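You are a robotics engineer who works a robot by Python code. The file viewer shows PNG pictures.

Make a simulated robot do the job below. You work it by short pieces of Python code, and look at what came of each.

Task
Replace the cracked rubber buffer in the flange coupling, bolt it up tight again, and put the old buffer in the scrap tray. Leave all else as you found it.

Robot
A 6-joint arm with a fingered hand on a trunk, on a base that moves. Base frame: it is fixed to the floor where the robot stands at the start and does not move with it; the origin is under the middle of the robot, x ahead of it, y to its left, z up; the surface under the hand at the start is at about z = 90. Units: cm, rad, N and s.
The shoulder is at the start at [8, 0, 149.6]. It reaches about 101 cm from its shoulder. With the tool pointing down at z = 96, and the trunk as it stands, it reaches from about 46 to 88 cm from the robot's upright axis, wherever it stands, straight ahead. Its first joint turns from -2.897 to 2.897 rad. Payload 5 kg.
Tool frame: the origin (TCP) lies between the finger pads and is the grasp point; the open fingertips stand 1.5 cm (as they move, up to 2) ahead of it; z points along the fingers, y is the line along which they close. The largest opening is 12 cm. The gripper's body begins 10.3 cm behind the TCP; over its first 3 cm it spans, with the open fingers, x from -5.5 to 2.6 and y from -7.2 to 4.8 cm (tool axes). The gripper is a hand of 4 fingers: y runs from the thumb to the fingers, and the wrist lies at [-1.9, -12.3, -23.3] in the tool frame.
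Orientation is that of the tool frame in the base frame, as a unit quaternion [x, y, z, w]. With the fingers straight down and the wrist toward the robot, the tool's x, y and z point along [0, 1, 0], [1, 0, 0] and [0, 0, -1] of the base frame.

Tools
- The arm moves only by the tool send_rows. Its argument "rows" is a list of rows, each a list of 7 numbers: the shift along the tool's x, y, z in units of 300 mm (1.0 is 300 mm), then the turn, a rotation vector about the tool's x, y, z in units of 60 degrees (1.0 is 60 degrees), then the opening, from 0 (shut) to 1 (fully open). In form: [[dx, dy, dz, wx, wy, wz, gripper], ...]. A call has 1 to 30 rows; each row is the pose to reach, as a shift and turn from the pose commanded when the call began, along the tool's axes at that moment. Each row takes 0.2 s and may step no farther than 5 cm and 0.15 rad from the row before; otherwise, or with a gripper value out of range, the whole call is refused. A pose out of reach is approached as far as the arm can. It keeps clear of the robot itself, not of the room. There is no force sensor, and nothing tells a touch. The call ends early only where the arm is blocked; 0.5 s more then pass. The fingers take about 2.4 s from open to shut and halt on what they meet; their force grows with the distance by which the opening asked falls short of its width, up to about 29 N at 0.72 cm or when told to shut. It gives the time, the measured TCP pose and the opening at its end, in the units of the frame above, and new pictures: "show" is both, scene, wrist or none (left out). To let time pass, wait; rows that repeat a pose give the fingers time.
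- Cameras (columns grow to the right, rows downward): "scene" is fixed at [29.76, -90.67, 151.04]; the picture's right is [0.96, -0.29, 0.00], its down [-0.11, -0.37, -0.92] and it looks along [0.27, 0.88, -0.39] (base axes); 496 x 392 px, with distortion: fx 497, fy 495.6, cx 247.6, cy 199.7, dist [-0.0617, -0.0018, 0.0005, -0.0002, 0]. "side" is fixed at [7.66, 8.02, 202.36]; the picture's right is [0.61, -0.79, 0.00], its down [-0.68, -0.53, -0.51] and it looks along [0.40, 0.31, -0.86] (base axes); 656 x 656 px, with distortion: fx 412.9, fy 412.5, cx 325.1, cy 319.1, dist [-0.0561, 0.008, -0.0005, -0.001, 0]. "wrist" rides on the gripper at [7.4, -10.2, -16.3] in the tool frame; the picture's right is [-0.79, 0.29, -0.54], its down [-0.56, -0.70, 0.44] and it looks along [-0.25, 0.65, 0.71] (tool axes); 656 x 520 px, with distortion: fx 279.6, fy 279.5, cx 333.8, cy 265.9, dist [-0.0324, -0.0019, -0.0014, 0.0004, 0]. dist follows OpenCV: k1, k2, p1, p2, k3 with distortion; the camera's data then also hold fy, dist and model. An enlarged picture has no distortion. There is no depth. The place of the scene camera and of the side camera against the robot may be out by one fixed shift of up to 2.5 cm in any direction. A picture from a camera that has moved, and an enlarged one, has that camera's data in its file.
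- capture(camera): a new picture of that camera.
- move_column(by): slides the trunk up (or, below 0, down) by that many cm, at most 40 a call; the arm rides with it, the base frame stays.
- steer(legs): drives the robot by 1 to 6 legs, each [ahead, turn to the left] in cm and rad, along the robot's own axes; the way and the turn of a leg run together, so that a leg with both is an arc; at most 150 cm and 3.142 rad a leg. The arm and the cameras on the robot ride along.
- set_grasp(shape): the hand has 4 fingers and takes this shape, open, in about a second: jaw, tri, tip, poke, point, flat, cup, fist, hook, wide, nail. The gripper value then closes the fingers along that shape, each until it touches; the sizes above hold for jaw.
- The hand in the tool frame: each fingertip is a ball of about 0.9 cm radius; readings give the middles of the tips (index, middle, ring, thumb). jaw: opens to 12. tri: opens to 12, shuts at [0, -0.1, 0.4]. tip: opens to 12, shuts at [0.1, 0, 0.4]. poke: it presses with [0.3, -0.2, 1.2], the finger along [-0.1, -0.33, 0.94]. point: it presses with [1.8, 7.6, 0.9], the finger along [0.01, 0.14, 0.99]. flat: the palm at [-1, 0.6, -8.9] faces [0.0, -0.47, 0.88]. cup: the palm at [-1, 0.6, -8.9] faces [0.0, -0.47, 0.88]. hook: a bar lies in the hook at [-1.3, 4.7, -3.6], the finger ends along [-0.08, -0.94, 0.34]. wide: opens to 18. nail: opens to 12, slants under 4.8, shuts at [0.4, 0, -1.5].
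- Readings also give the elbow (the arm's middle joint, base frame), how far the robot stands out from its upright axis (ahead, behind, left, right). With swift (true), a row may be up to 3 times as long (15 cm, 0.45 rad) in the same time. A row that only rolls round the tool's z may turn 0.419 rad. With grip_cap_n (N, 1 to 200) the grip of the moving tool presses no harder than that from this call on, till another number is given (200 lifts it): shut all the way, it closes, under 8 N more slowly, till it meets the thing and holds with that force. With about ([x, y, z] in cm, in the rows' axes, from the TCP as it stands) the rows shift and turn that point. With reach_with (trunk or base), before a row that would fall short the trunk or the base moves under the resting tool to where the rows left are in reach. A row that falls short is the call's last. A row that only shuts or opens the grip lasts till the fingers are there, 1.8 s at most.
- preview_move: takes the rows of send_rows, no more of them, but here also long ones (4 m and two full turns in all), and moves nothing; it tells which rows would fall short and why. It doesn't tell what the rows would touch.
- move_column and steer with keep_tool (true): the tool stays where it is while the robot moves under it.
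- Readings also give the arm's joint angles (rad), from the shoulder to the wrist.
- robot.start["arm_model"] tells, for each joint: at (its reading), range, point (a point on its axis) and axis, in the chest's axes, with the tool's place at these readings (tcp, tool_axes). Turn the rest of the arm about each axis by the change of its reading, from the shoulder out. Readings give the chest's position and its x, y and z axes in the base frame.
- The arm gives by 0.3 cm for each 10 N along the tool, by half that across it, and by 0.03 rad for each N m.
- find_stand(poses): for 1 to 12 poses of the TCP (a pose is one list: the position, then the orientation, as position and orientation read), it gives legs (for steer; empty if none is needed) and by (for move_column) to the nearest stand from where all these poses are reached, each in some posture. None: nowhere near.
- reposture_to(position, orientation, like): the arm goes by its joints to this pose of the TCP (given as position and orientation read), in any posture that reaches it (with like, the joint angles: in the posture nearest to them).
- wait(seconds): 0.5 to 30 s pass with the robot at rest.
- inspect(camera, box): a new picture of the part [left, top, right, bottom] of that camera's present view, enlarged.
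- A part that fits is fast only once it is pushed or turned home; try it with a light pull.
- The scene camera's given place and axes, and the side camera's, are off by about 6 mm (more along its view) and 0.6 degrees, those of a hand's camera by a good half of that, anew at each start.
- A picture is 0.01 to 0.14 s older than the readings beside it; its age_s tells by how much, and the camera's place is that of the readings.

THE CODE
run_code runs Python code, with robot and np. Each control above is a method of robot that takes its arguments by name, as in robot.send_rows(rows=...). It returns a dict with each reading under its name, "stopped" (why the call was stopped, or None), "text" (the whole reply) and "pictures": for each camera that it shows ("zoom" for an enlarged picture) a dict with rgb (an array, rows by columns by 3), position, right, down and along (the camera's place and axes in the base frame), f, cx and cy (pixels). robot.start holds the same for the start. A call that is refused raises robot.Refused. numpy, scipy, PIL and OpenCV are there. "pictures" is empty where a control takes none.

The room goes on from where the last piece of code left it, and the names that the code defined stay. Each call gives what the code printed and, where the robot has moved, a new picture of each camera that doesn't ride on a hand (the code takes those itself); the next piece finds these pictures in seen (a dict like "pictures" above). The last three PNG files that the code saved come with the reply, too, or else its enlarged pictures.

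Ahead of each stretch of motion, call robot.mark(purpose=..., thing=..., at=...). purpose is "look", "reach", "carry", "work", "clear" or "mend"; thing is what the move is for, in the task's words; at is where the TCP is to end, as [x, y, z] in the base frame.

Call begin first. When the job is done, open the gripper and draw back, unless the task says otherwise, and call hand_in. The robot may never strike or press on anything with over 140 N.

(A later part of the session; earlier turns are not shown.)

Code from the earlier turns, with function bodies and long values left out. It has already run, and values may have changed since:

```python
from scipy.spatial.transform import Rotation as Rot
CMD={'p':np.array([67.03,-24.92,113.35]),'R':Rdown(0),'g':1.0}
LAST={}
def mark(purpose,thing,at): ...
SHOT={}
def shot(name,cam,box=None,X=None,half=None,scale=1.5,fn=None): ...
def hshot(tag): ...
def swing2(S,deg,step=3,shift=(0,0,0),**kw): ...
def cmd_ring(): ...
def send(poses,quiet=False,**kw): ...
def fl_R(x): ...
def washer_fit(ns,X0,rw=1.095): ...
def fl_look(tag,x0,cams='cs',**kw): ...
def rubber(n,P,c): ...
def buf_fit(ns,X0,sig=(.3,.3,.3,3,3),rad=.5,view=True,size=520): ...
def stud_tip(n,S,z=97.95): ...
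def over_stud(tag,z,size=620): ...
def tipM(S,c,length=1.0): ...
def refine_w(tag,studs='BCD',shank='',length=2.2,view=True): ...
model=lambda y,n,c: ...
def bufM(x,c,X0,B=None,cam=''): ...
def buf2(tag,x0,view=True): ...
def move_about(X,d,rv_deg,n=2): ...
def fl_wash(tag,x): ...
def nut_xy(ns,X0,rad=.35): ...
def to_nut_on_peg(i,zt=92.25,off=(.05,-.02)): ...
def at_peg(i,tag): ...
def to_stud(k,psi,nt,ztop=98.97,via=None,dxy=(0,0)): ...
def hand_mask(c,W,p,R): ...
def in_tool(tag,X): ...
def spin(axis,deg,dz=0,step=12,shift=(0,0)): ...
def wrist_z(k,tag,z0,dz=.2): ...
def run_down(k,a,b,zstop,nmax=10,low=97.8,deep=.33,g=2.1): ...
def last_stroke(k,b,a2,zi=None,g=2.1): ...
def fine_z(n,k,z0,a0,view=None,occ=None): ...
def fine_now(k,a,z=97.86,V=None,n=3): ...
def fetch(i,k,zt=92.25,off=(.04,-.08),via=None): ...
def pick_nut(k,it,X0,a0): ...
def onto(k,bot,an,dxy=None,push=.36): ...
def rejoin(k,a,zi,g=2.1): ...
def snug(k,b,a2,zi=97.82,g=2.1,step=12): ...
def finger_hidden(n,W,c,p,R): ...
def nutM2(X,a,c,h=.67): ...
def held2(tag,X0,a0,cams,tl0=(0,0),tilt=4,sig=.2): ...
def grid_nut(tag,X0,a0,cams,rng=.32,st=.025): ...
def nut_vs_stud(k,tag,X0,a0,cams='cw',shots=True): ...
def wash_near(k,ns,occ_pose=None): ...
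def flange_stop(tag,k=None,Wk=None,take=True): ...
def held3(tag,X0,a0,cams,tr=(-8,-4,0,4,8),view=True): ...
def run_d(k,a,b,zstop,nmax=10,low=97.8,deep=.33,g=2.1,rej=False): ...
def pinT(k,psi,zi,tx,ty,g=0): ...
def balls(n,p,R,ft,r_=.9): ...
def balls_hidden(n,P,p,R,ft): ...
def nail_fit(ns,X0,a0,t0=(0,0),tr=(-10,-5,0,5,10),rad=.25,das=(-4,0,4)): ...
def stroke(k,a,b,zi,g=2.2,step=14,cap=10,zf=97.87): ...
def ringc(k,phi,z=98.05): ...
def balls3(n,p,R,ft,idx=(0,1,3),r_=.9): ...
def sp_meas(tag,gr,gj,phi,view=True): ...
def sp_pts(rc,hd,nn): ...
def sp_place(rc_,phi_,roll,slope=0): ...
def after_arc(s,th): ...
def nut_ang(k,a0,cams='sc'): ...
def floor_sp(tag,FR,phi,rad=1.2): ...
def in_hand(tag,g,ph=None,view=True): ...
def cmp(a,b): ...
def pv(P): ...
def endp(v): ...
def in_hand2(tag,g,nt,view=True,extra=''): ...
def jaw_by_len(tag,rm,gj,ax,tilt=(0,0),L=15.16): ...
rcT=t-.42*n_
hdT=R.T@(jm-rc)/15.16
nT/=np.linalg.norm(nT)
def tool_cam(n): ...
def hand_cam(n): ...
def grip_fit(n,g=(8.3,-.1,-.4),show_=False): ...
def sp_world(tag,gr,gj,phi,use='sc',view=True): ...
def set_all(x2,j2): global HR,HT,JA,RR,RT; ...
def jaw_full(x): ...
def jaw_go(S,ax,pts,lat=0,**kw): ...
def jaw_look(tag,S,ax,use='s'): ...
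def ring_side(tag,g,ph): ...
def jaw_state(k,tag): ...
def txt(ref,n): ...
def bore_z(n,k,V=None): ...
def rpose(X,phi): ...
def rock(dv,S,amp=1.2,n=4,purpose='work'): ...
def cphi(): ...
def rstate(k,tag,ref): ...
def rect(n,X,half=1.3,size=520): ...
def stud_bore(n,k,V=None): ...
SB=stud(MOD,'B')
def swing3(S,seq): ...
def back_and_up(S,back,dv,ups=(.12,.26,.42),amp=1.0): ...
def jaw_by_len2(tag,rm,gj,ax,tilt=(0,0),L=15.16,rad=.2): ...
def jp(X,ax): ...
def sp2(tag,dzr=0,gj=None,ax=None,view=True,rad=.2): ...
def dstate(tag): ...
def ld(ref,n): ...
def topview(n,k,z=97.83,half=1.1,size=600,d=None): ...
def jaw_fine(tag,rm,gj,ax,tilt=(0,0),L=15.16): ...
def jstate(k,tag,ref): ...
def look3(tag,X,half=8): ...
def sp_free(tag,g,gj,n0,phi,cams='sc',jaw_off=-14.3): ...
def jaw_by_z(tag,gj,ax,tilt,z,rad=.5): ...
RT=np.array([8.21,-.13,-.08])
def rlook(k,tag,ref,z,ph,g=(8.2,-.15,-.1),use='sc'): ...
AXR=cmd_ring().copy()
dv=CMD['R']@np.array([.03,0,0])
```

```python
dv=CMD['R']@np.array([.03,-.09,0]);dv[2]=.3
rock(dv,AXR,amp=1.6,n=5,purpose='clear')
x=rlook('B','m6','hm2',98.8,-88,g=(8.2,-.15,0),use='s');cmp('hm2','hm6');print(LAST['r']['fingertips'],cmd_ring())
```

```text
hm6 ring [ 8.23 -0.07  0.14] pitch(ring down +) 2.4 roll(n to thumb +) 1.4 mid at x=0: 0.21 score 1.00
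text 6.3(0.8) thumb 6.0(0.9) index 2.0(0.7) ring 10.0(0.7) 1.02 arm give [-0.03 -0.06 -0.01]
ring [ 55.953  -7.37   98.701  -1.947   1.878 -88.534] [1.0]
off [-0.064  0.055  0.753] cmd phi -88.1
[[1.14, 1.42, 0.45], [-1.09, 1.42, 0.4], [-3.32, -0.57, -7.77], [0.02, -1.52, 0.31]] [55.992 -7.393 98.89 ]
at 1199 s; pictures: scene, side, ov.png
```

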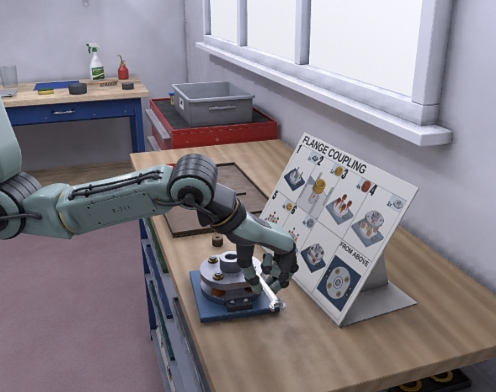

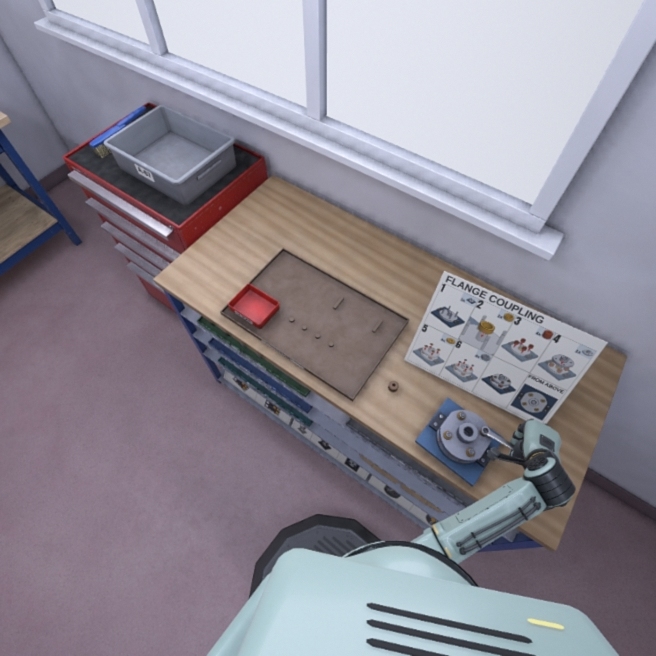

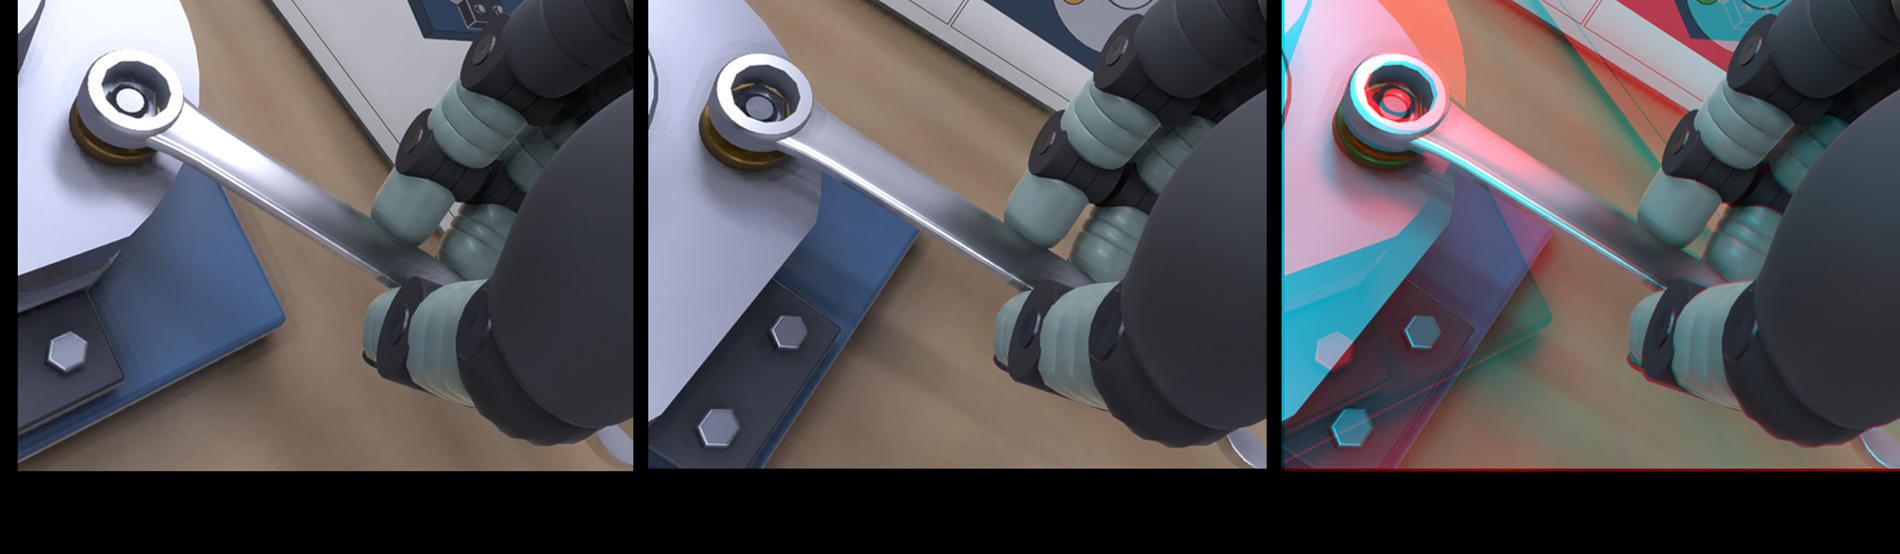

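```python
import inspect, linecache
x=rlook('B','n0','hm6',98.75,-88,g=(8.2,-.1,.1),use='sc')
shot('fs','scene',fn='fs',scale=2);shot('fd','side',fn='fd',scale=1.5)
```

```text
hn0 ring [ 8.23 -0.07  0.14] pitch(ring down +) 2.4 roll(n to thumb +) 1.4 mid at x=0: 0.21 score 1.00
text 0.0(1.0) thumb 0.0(1.0) index 0.0(1.0) ring 0.0(1.0) 1.02 arm give [-0.03 -0.06 -0.01]
ring [ 55.989  -7.381  98.622  -2.022   1.999 -88.66 ] [1.0, 0.21]
off [-0.028  0.043  0.674] cmd phi -88.1
at 1199 s; pictures: ov.png, fs.png, fd.png
```

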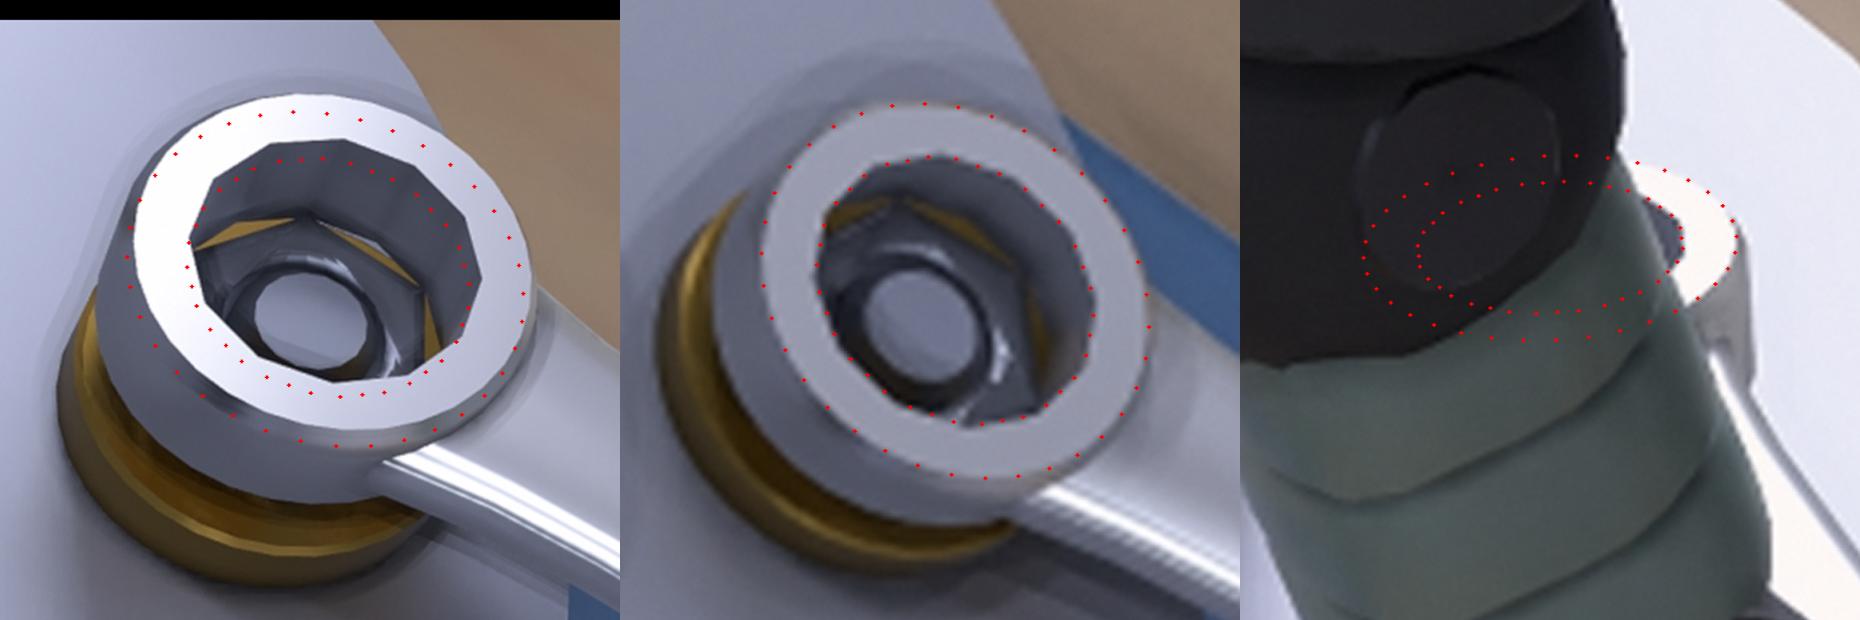

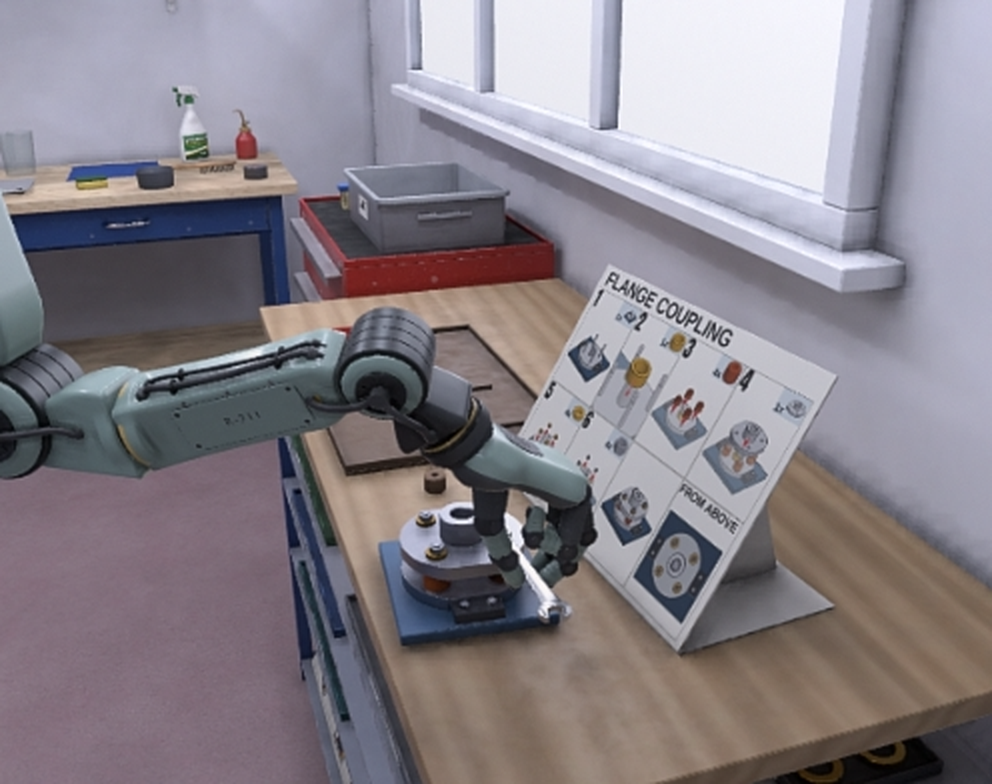

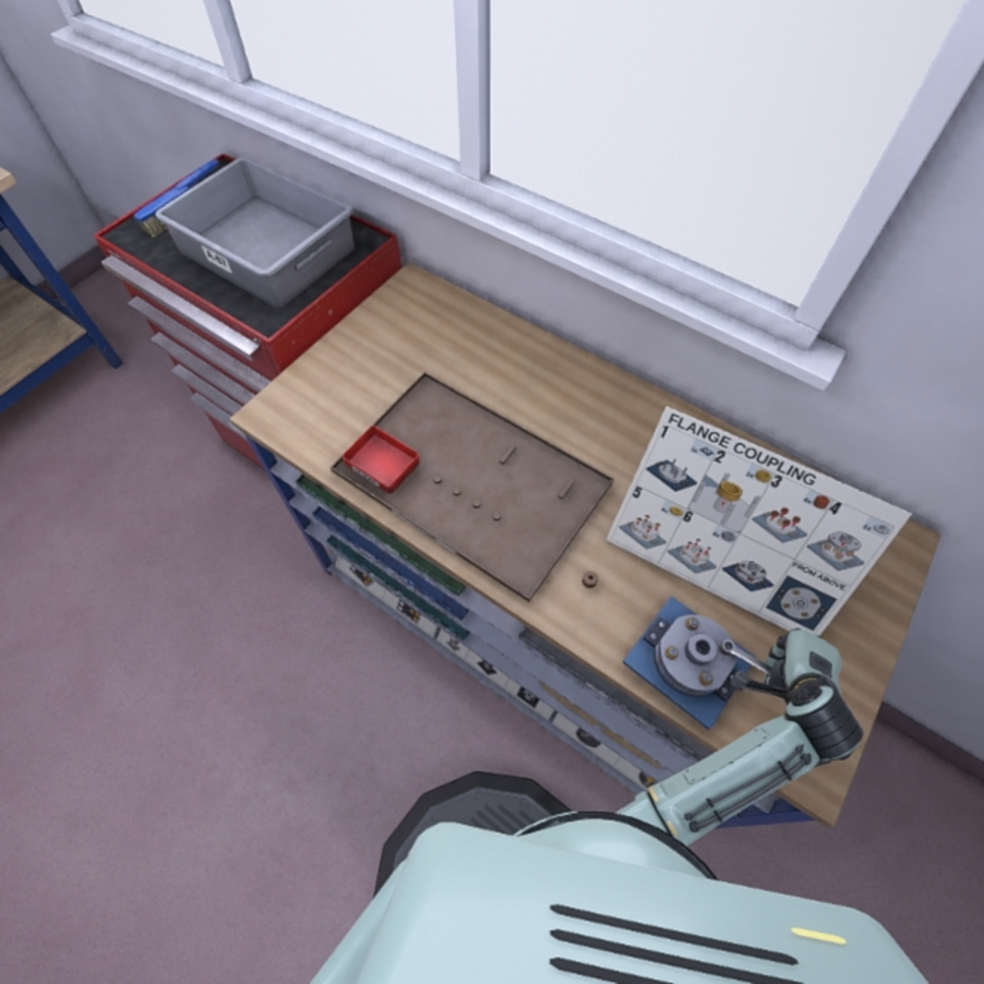

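```python
rock([0,0,.5],AXR,amp=1.0,n=4,purpose='clear')
x=rlook('B','n1','hn0',99.2,-88,g=(8.2,-.1,.1),use='s');cmp('hm2','hn1');print(LAST['r']['fingertips'],cmd_ring())
```

```text
hn1 ring [ 8.23 -0.    0.85] pitch(ring down +) 7.2 roll(n to thumb +) -0.9 mid at x=0: 0.23 score 1.00
text 4.9(0.8) thumb -3.4(0.9) index 5.3(0.8) ring 26.4(-1.0) 0.95 arm give [-0.03  0.1   0.04]
ring [ 55.746  -7.251  98.941   1.524   6.772 -88.847] [1.0]
off [-0.271  0.173  0.992] cmd phi -88.1
[[1.09, 1.39, 0.48], [-1.18, 1.42, 0.38], [-3.32, -0.57, -7.77], [0.02, -1.38, 0.44]] [55.992 -7.393 99.39 ]
at 1200 s; pictures: scene, side, ov.png
```

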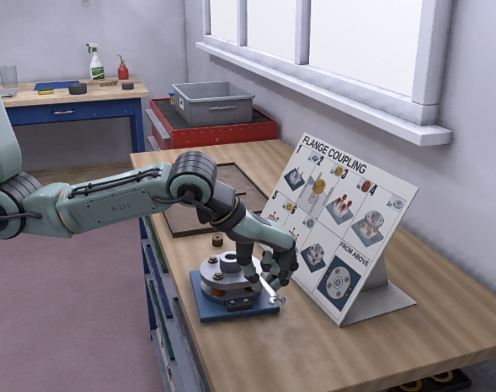

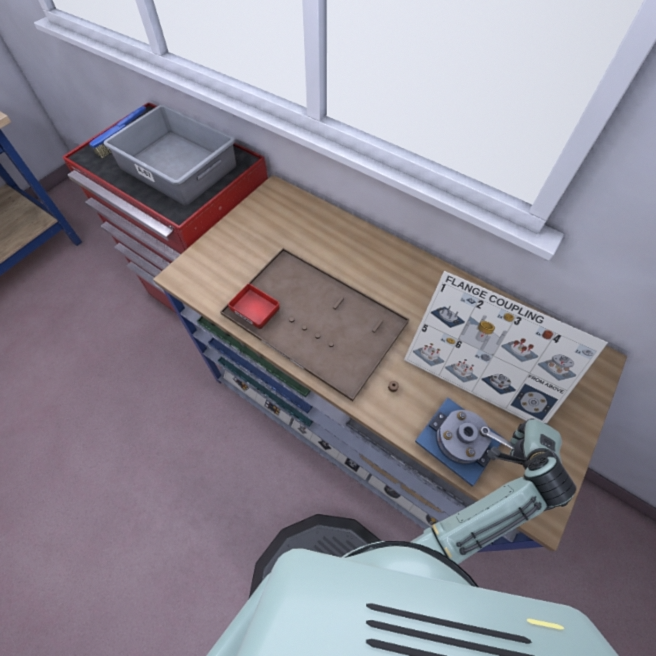

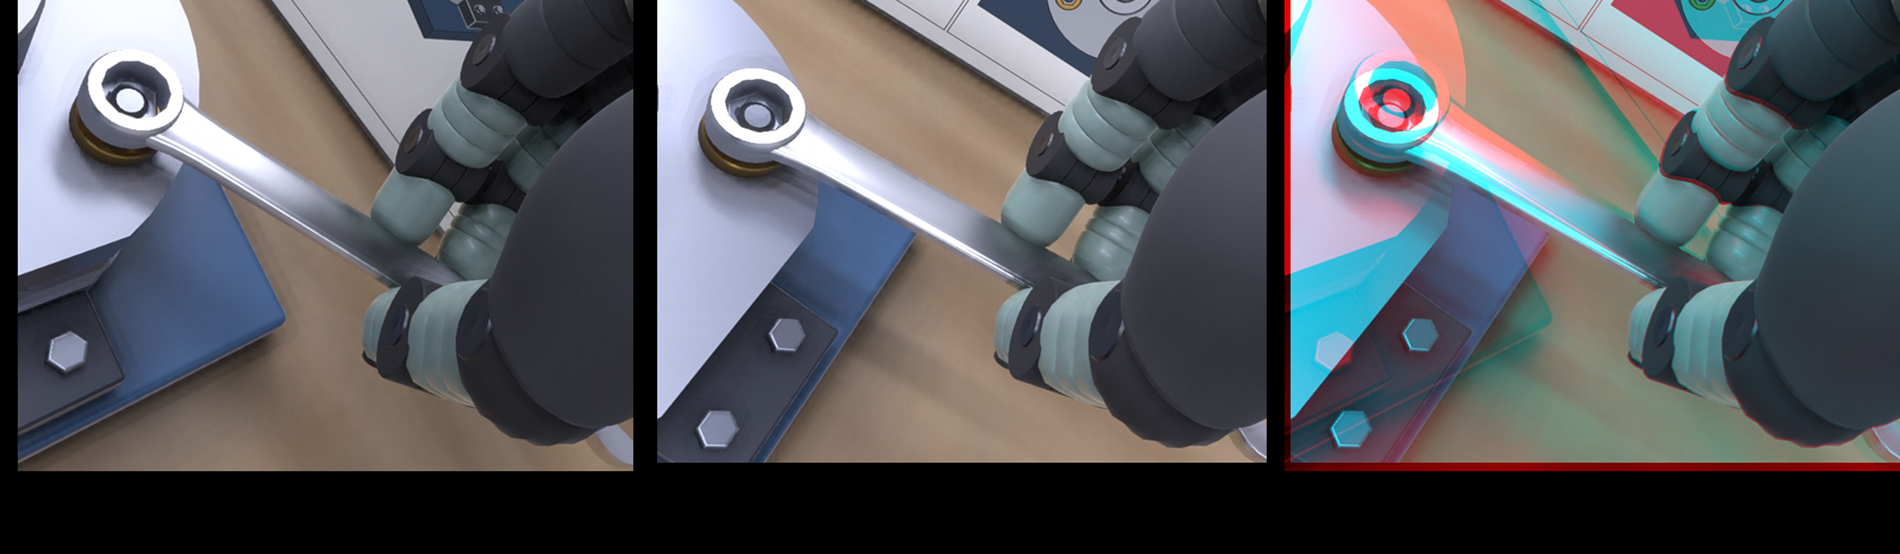

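```python
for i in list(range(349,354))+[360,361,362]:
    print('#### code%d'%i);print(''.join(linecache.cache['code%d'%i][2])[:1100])
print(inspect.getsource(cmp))
hshot('n2');grip_fit('hn2',g=(8.2,0,.8))
shot('cg','scene',X=CMD['p']+[0,2,0],half=7,fn='cg',scale=2)
shot('wg','wrist',X=CMD['p'],half=3.5,fn='wg',scale=1.5)
shot('wr','wrist',X=np.r_[SB[:2],97.9],half=2.4,fn='wr',scale=1.5)
```

```text
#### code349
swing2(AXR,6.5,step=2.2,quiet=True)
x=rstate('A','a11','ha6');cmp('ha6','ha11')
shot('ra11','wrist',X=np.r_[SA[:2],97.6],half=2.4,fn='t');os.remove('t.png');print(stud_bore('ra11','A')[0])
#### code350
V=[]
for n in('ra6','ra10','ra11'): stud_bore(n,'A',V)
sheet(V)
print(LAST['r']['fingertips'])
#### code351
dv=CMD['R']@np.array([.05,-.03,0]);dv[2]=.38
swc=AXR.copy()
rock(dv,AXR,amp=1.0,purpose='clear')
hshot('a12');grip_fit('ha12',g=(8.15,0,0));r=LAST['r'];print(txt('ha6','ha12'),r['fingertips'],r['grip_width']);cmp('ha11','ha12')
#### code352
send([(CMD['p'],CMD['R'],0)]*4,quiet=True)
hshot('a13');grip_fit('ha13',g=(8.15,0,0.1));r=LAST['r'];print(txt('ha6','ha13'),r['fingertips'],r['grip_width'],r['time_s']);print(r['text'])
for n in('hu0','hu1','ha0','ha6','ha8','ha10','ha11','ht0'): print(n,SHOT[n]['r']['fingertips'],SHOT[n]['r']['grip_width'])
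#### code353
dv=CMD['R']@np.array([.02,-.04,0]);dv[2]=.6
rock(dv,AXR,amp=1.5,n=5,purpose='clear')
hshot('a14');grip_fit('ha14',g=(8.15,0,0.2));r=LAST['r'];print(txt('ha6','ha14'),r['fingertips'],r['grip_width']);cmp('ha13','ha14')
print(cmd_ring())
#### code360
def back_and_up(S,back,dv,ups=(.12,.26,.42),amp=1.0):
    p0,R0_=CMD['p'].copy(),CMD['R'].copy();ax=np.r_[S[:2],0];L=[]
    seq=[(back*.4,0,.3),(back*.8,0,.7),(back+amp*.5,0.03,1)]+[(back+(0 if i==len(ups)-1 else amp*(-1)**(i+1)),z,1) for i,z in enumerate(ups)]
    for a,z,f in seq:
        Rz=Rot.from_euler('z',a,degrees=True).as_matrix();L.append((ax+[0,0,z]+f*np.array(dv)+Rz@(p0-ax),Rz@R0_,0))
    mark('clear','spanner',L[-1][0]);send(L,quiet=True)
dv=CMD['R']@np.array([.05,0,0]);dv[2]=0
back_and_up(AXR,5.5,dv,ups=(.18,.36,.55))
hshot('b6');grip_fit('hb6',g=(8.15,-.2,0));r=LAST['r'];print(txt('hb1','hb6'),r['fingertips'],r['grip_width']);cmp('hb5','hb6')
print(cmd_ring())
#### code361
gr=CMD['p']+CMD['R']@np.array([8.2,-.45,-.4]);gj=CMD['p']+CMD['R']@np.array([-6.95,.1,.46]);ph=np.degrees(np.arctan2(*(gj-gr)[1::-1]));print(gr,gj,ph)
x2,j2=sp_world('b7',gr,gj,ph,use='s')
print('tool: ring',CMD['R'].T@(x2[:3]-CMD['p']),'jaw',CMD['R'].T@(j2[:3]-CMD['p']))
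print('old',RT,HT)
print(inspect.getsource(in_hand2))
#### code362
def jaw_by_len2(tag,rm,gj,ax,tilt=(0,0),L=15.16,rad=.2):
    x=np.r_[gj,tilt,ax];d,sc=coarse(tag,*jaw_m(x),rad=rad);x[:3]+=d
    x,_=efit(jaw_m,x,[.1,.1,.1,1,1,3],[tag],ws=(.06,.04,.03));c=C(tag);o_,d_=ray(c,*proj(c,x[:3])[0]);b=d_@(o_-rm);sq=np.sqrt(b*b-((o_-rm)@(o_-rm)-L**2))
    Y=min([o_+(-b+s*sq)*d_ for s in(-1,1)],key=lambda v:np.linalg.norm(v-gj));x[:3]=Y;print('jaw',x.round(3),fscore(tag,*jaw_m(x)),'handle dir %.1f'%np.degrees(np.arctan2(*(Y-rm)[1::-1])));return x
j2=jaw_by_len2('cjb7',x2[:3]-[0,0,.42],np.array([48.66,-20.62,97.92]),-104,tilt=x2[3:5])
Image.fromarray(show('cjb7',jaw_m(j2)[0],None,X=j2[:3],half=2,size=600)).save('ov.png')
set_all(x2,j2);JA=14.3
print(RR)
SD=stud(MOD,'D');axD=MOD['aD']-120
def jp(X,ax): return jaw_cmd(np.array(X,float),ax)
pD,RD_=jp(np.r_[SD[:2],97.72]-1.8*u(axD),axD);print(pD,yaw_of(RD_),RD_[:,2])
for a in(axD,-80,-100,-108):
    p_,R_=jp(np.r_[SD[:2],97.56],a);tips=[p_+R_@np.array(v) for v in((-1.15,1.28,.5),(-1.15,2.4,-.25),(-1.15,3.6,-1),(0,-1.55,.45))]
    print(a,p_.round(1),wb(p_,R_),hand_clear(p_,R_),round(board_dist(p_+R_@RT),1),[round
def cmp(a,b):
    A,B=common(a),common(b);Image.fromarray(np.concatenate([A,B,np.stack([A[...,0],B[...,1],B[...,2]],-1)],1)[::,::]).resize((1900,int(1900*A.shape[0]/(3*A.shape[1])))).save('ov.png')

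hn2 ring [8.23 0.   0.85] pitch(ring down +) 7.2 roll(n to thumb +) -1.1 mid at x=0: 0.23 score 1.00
at 1200 s; pictures: cg.png, wg.png, wr.png
```

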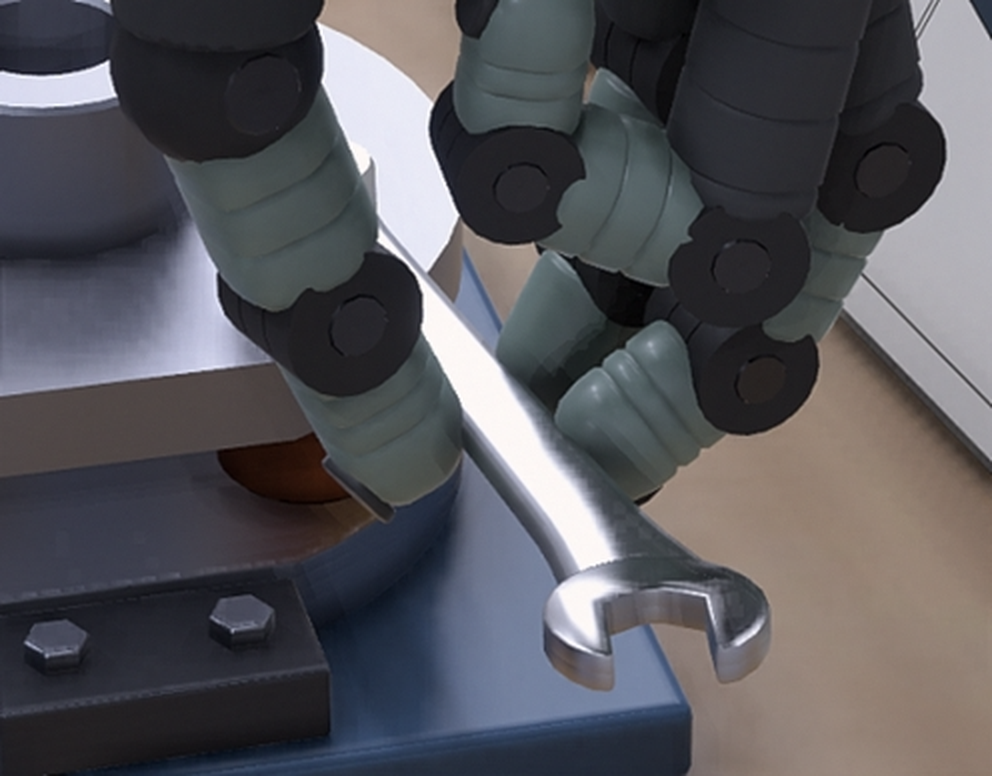

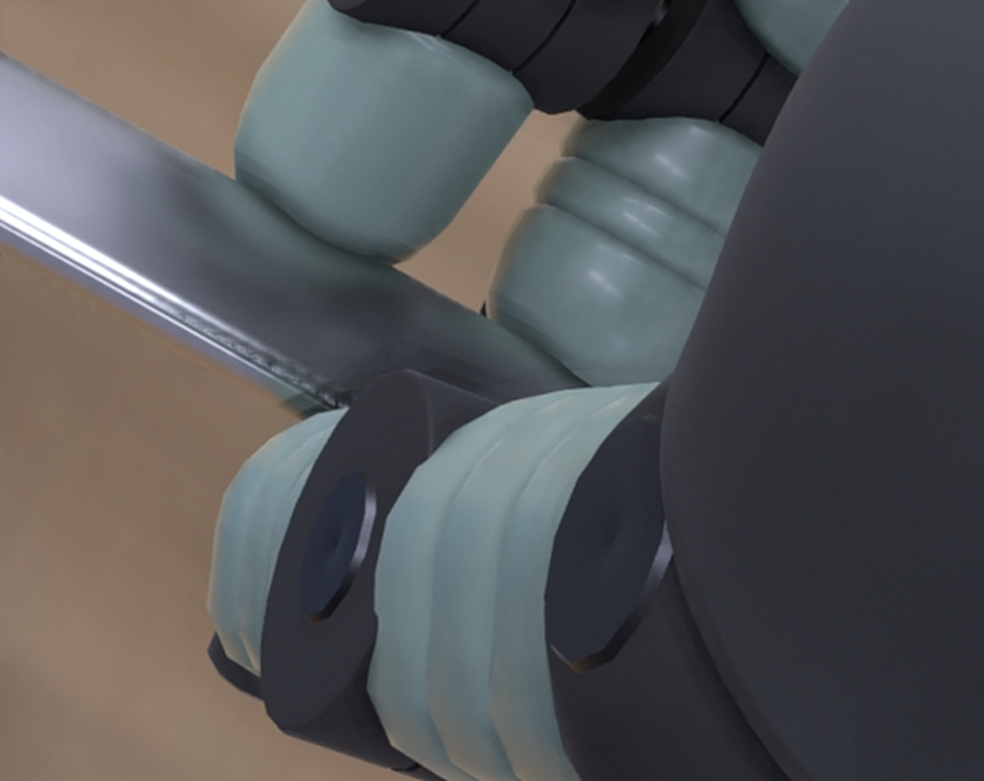

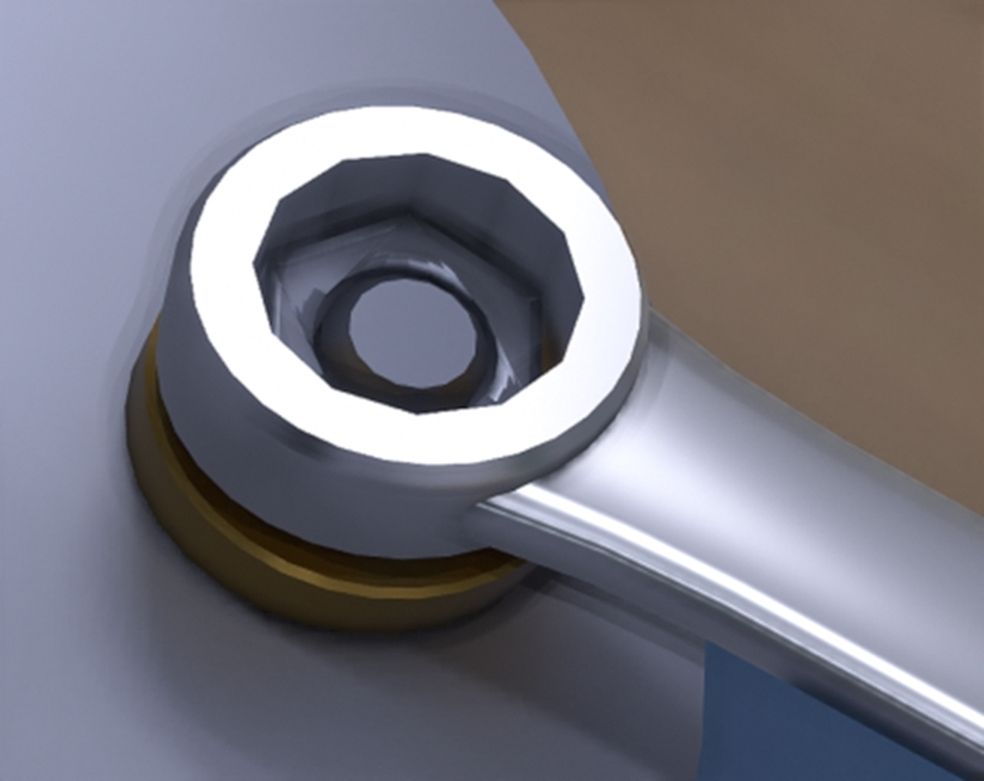

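```python
for n in('hq1','hq2','hq3','hu0','ha6','ha10','ha11','ha12','ha13','ha14','hb1','hb5','hb6','he8','hf1','hf2','hk13','hk14','hk15','hm0','hm1','hm2','hm3','hm4','hm5','hm6','hn1'):
    if n in SHOT:
        r=SHOT[n]['r'];f=np.array(r['fingertips']);print(n,f[[0,1,3]][:,1:].round(2).tolist(),r['grip_width'],end=' | ');grip_fit(n,g=(8.2,-.2 if n not in('he8','hf1','hf2') else -.75,0 if n!='hn1' else .8))
print(nT,hdT,rcT)
```

```text
hq1 [[1.87, 0.47], [1.78, 0.53], [-1.84, 0.25]] 1.83 | hq1 ring [ 8.23 -0.18 -0.27] pitch(ring down +) 0.1 roll(n to thumb +) -0.5 mid at x=0: 0.13 score 1.00
hq2 [[1.29, 0.5], [1.3, 0.54], [-1.5, 0.34]] 0.84 | hq2 ring [ 8.21 -0.17 -0.23] pitch(ring down +) 0.4 roll(n to thumb +) -2.3 mid at x=0: 0.14 score 0.99
hq3 [[1.29, 0.5], [1.3, 0.54], [-1.5, 0.34]] 0.83 | hq3 ring [ 8.22 -0.15 -0.1 ] pitch(ring down +) 1.1 roll(n to thumb +) -2.8 mid at x=0: 0.17 score 1.00
hu0 [[1.23, 0.49], [1.19, 0.51], [-1.58, 0.41]] 0.75 | hu0 ring [ 8.29 -0.14 -0.03] pitch(ring down +) 1.3 roll(n to thumb +) -2.5 mid at x=0: 0.21 score 0.97
ha6 [[1.32, 0.52], [1.26, 0.44], [-1.46, 0.45]] 0.67 | ha6 ring [ 8.13 -0.01 -0.02] pitch(ring down +) 0.7 roll(n to thumb +) -2.6 mid at x=0: 0.29 score 1.00
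ha10 [[1.32, 0.52], [1.34, 0.48], [-1.46, 0.45]] 0.72 | ha10 ring [ 8.2  -0.24  0.04] pitch(ring down +) 1.2 roll(n to thumb +) -3.2 mid at x=0: 0.29 score 1.00
ha11 [[1.32, 0.52], [1.25, 0.52], [-1.57, 0.49]] 0.8 | ha11 ring [ 8.21 -0.06  0.03] pitch(ring down +) 1.4 roll(n to thumb +) -2.9 mid at x=0: 0.26 score 1.00
ha12 [[1.32, 0.52], [1.25, 0.52], [-1.57, 0.49]] 0.81 | ha12 ring [ 8.18 -0.04  0.21] pitch(ring down +) 2.6 roll(n to thumb +) -2.9 mid at x=0: 0.25 score 1.00
ha13 [[1.32, 0.52], [1.25, 0.52], [-1.57, 0.49]] 0.81 | ha13 ring [ 8.17 -0.07  0.21] pitch(ring down +) 2.7 roll(n to thumb +) -3.0 mid at x=0: 0.25 score 1.00
ha14 [[1.22, 0.48], [1.25, 0.52], [-1.57, 0.49]] 0.81 | ha14 ring [ 8.16 -0.22  0.05] pitch(ring down +) 1.7 roll(n to thumb +) -2.9 mid at x=0: 0.23 score 1.00
hb1 [[1.22, 0.48], [1.25, 0.52], [-1.57, 0.49]] 0.81 | hb1 ring [ 8.16 -0.2   0.11] pitch(ring down +) 1.8 roll(n to thumb +) -2.3 mid at x=0: 0.27 score 0.97
hb5 [[1.2, 0.54], [1.44, 0.48], [-1.46, 0.45]] 0.79 | hb5 ring [ 8.24 -0.27 -0.18] pitch(ring down +) 0.0 roll(n to thumb +) -3.3 mid at x=0: 0.24 score 0.99
hb6 [[1.21, 0.43], [1.32, 0.5], [-1.62, 0.37]] 0.74 | hb6 ring [ 8.17 -0.43 -0.4 ] pitch(ring down +) -1.7 roll(n to thumb +) -0.6 mid at x=0: 0.26 score 0.98
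he8 [[1.2, 0.41], [1.33, 0.48], [-1.6, 0.25]] 0.99 | he8 ring [ 8.27 -0.51  0.05] pitch(ring down +) 1.2 roll(n to thumb +) -4.4 mid at x=0: 0.30 score 1.00
hf1 [[1.17, 0.57], [1.35, 0.51], [-1.59, 0.43]] 0.67 | hf1 ring [ 8.22 -0.76  0.18] pitch(ring down +) 1.5 roll(n to thumb +) -5.8 mid at x=0: 0.39 score 0.88
hf2 [[1.17, 0.57], [1.35, 0.51], [-1.59, 0.43]] 0.67 | hf2 ring [ 8.22 -0.75  0.2 ] pitch(ring down +) 1.6 roll(n to thumb +) -5.6 mid at x=0: 0.39 score 0.84
hk13 [[2.01, 0.52], [2.0, 0.43], [-2.05, 0.33]] 2.12 | hk13 ring [ 8.23 -0.07 -0.08] pitch(ring down +) 0.7 roll(n to thumb +) -1.3 mid at x=0: 0.24 score 0.95
hk14 [[1.38, 0.39], [1.53, 0.51], [-1.38, 0.34]] 1.02 | hk14 ring [ 8.18 -0.13 -0.14] pitch(ring down +) 0.8 roll(n to thumb +) -1.8 mid at x=0: 0.17 score 0.96
hk15 [[1.38, 0.39], [1.41, 0.43], [-1.38, 0.34]] 1.02 | hk15 ring [ 8.18 -0.11 -0.15] pitch(ring down +) 0.6 roll(n to thumb +) -1.2 mid at x=0: 0.18 score 0.90
hm0 [[1.38, 0.39], [1.41, 0.43], [-1.38, 0.34]] 1.02 | hm0 ring [ 8.19 -0.08 -0.11] pitch(ring down +) 0.8 roll(n to thumb +) -1.1 mid at x=0: 0.19 score 0.92
hm1 [[1.38, 0.39], [1.41, 0.43], [-1.38, 0.34]] 1.02 | hm1 ring [ 8.18 -0.03 -0.25] pitch(ring down +) -0.0 roll(n to thumb +) -1.0 mid at x=0: 0.18 score 0.83
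hm2 [[1.38, 0.39], [1.41, 0.43], [-1.38, 0.34]] 1.02 | hm2 ring [ 8.19 -0.08 -0.1 ] pitch(ring down +) 0.9 roll(n to thumb +) -1.0 mid at x=0: 0.19 score 0.89
hm3 [[1.51, 0.47], [1.56, 0.5], [-1.36, 0.33]] 1.01 | hm3 ring [ 8.19 -0.19 -0.12] pitch(ring down +) 0.7 roll(n to thumb +) -1.8 mid at x=0: 0.20 score 0.99
hm4 [[1.51, 0.47], [1.57, 0.46], [-1.36, 0.33]] 1.05 | hm4 ring [ 8.22 -0.33 -0.12] pitch(ring down +) 0.5 roll(n to thumb +) -1.7 mid at x=0: 0.23 score 1.00
hm5 [[1.42, 0.45], [1.42, 0.4], [-1.52, 0.31]] 1.02 | hm5 ring [ 8.22 -0.17  0.18] pitch(ring down +) 2.8 roll(n to thumb +) 1.2 mid at x=0: 0.20 score 1.00
hm6 [[1.42, 0.45], [1.42, 0.4], [-1.52, 0.31]] 1.02 | hm6 ring [ 8.23 -0.07  0.14] pitch(ring down +) 2.4 roll(n to thumb +) 1.4 mid at x=0: 0.21 score 1.00
hn1 [[1.39, 0.48], [1.42, 0.38], [-1.38, 0.44]] 0.95 | hn1 ring [ 8.23 -0.    0.85] pitch(ring down +) 7.2 roll(n to thumb +) -0.9 mid at x=0: 0.23 score 1.00
[-0.147 -0.862 -0.484] [-0.965  0.232 -0.121] [ 8.158 -1.097 -0.498]
at 1200 s; pictures: none, as the robot has not moved
```

```python
ps=CMD['p'].copy();R_=CMD['R'];dv=np.array([.0,-.08,-1.27])
P=[(ps+f*dv,R_,0) for f in(.08,.25,.46,.67,.85,.96,1)]
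mark('mend','spanner',P[-1][0]);send(P,quiet=True)
x=rlook('B','n3','hm2',98.15,-88,g=(8.2,-.1,-.1),use='s');print(LAST['r']['fingertips'],cmd_ring())
print('height',stud_bore('rn3','B')[0])
```

```text
hn3 ring [ 8.21 -0.03 -0.11] pitch(ring down +) 1.0 roll(n to thumb +) -0.3 mid at x=0: 0.17 score 1.00
text 0.3(0.8) thumb 4.2(0.9) index 2.2(0.7) ring -3.6(0.7) 1.12 arm give [-0.04  0.08  0.1 ]
ring [ 56.021  -7.438  98.055  -0.114   0.351 -88.522] [1.0]
off [ 0.004 -0.013  0.106] cmd phi -88.1
[[1.08, 1.43, 0.41], [-1.18, 1.42, 0.38], [-3.32, -0.57, -7.77], [-0.06, -1.35, 0.28]] [55.992 -7.473 98.12 ]
height [ 0.01  -0.    97.826  0.436  0.298]
at 1202 s; pictures: scene, side, ov.png
```

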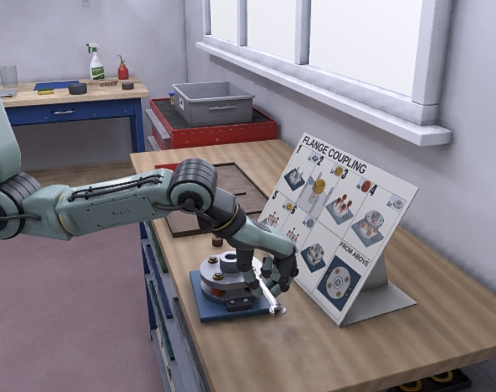

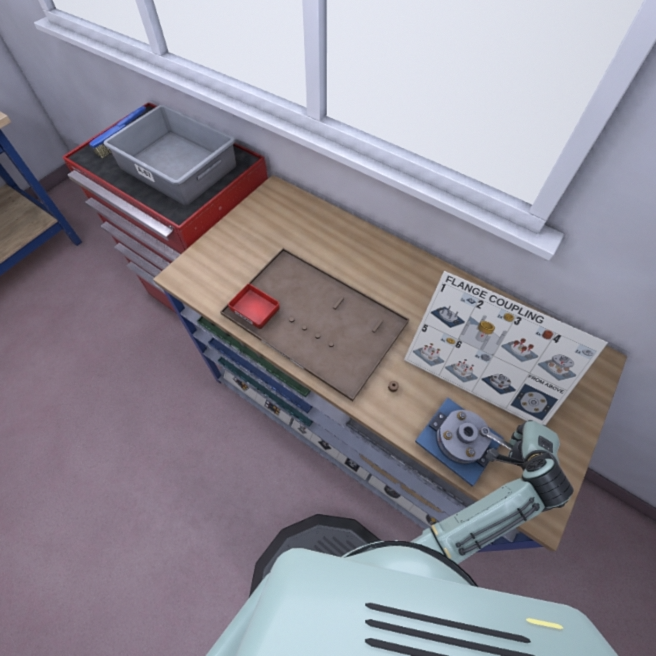

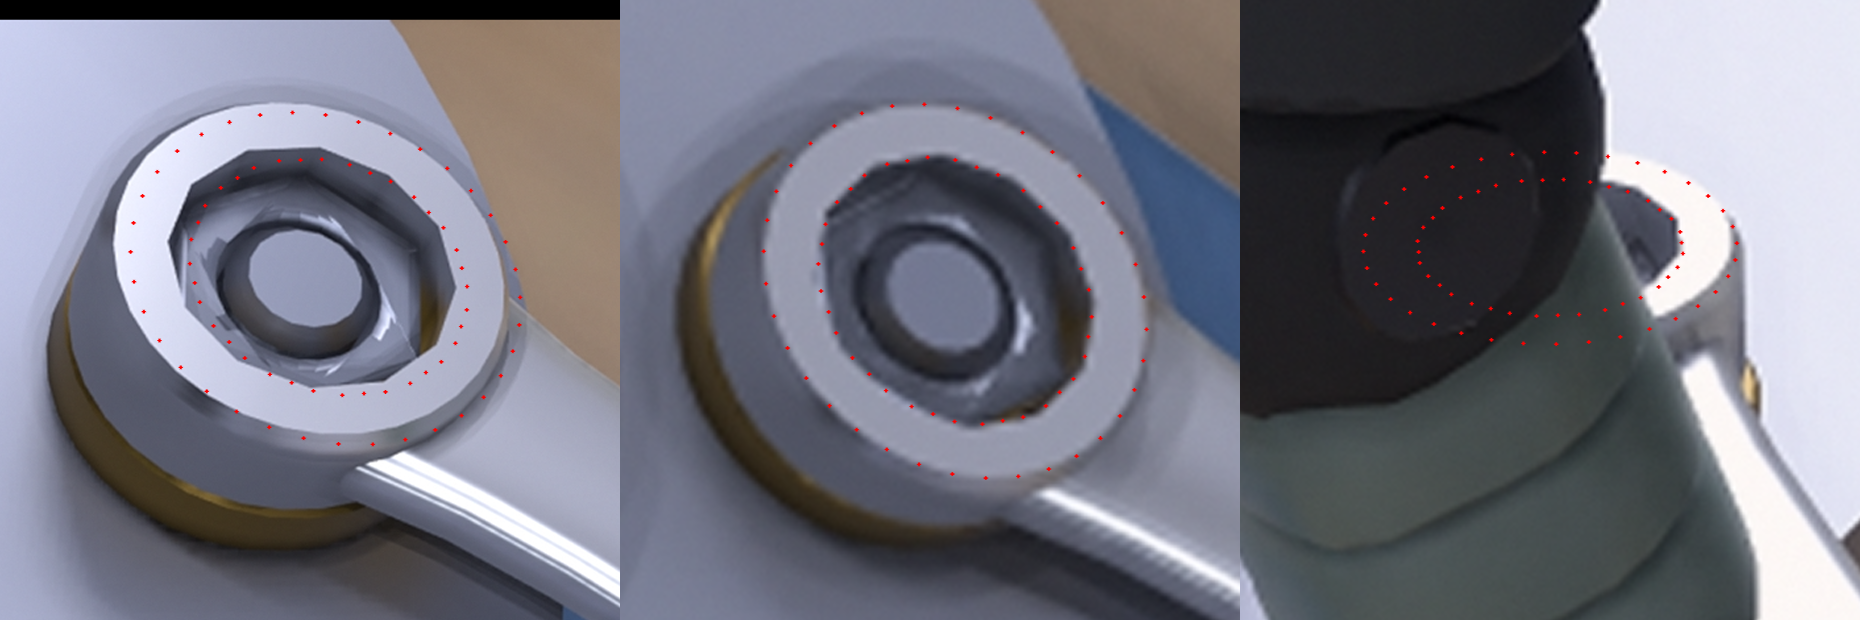

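```python
def lift_ring(dz,pitch,dv=(0,0,0),n=4,purpose='clear'):
    p0,R0_=CMD['p'].copy(),CMD['R'].copy();r0=cmd_ring();L=[]
    for i in range(1,n+1):
        f=i/n;Ri=R0_@Rot.from_euler('y',pitch*f,degrees=True).as_matrix()
        rm_=r0-[0,0,.5];rt=R0_.T@(rm_-p0)
        L.append((rm_+np.array(dv)*min(1,2.5*f)+[0,0,dz*max(0,(f-.15)/.85)]-Ri@rt,Ri,0))
    print('TCP moves',(L[-1][0]-p0).round(2));mark(purpose,'spanner',L[-1][0]);send(L,quiet=True)
Rt=CMD['R']@Rot.from_euler('y',2,degrees=True).as_matrix();print('ring rises',((Rt-CMD['R'])@RT).round(3))
lift_ring(.5,2.0,dv=(.05,0,0))
x=rlook('B','n4','hn3',98.55,-88,g=(8.2,-.1,-.1),use='s');print(LAST['r']['fingertips'],cmd_ring())
```

```text
ring rises [-0.007 -0.01   0.286]
TCP moves [ 0.06 -0.01  0.21]
hn4 ring [ 8.24 -0.02  0.32] pitch(ring down +) 3.7 roll(n to thumb +) -0.6 mid at x=0: 0.21 score 1.00
text 4.7(0.9) thumb -0.1(1.0) index -0.1(0.9) ring 17.2(0.8) 1.14 arm give [-0.12  0.04  0.14]
ring [ 55.891  -7.385  98.356   0.463   1.067 -88.121] [0.99]
off [-0.126  0.04   0.407] cmd phi -88.0
[[1.08, 1.43, 0.41], [-1.18, 1.42, 0.38], [-3.32, -0.57, -7.77], [-0.06, -1.35, 0.28]] [56.043 -7.49  98.62 ]
at 1203 s; pictures: scene, side, ov.png
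```

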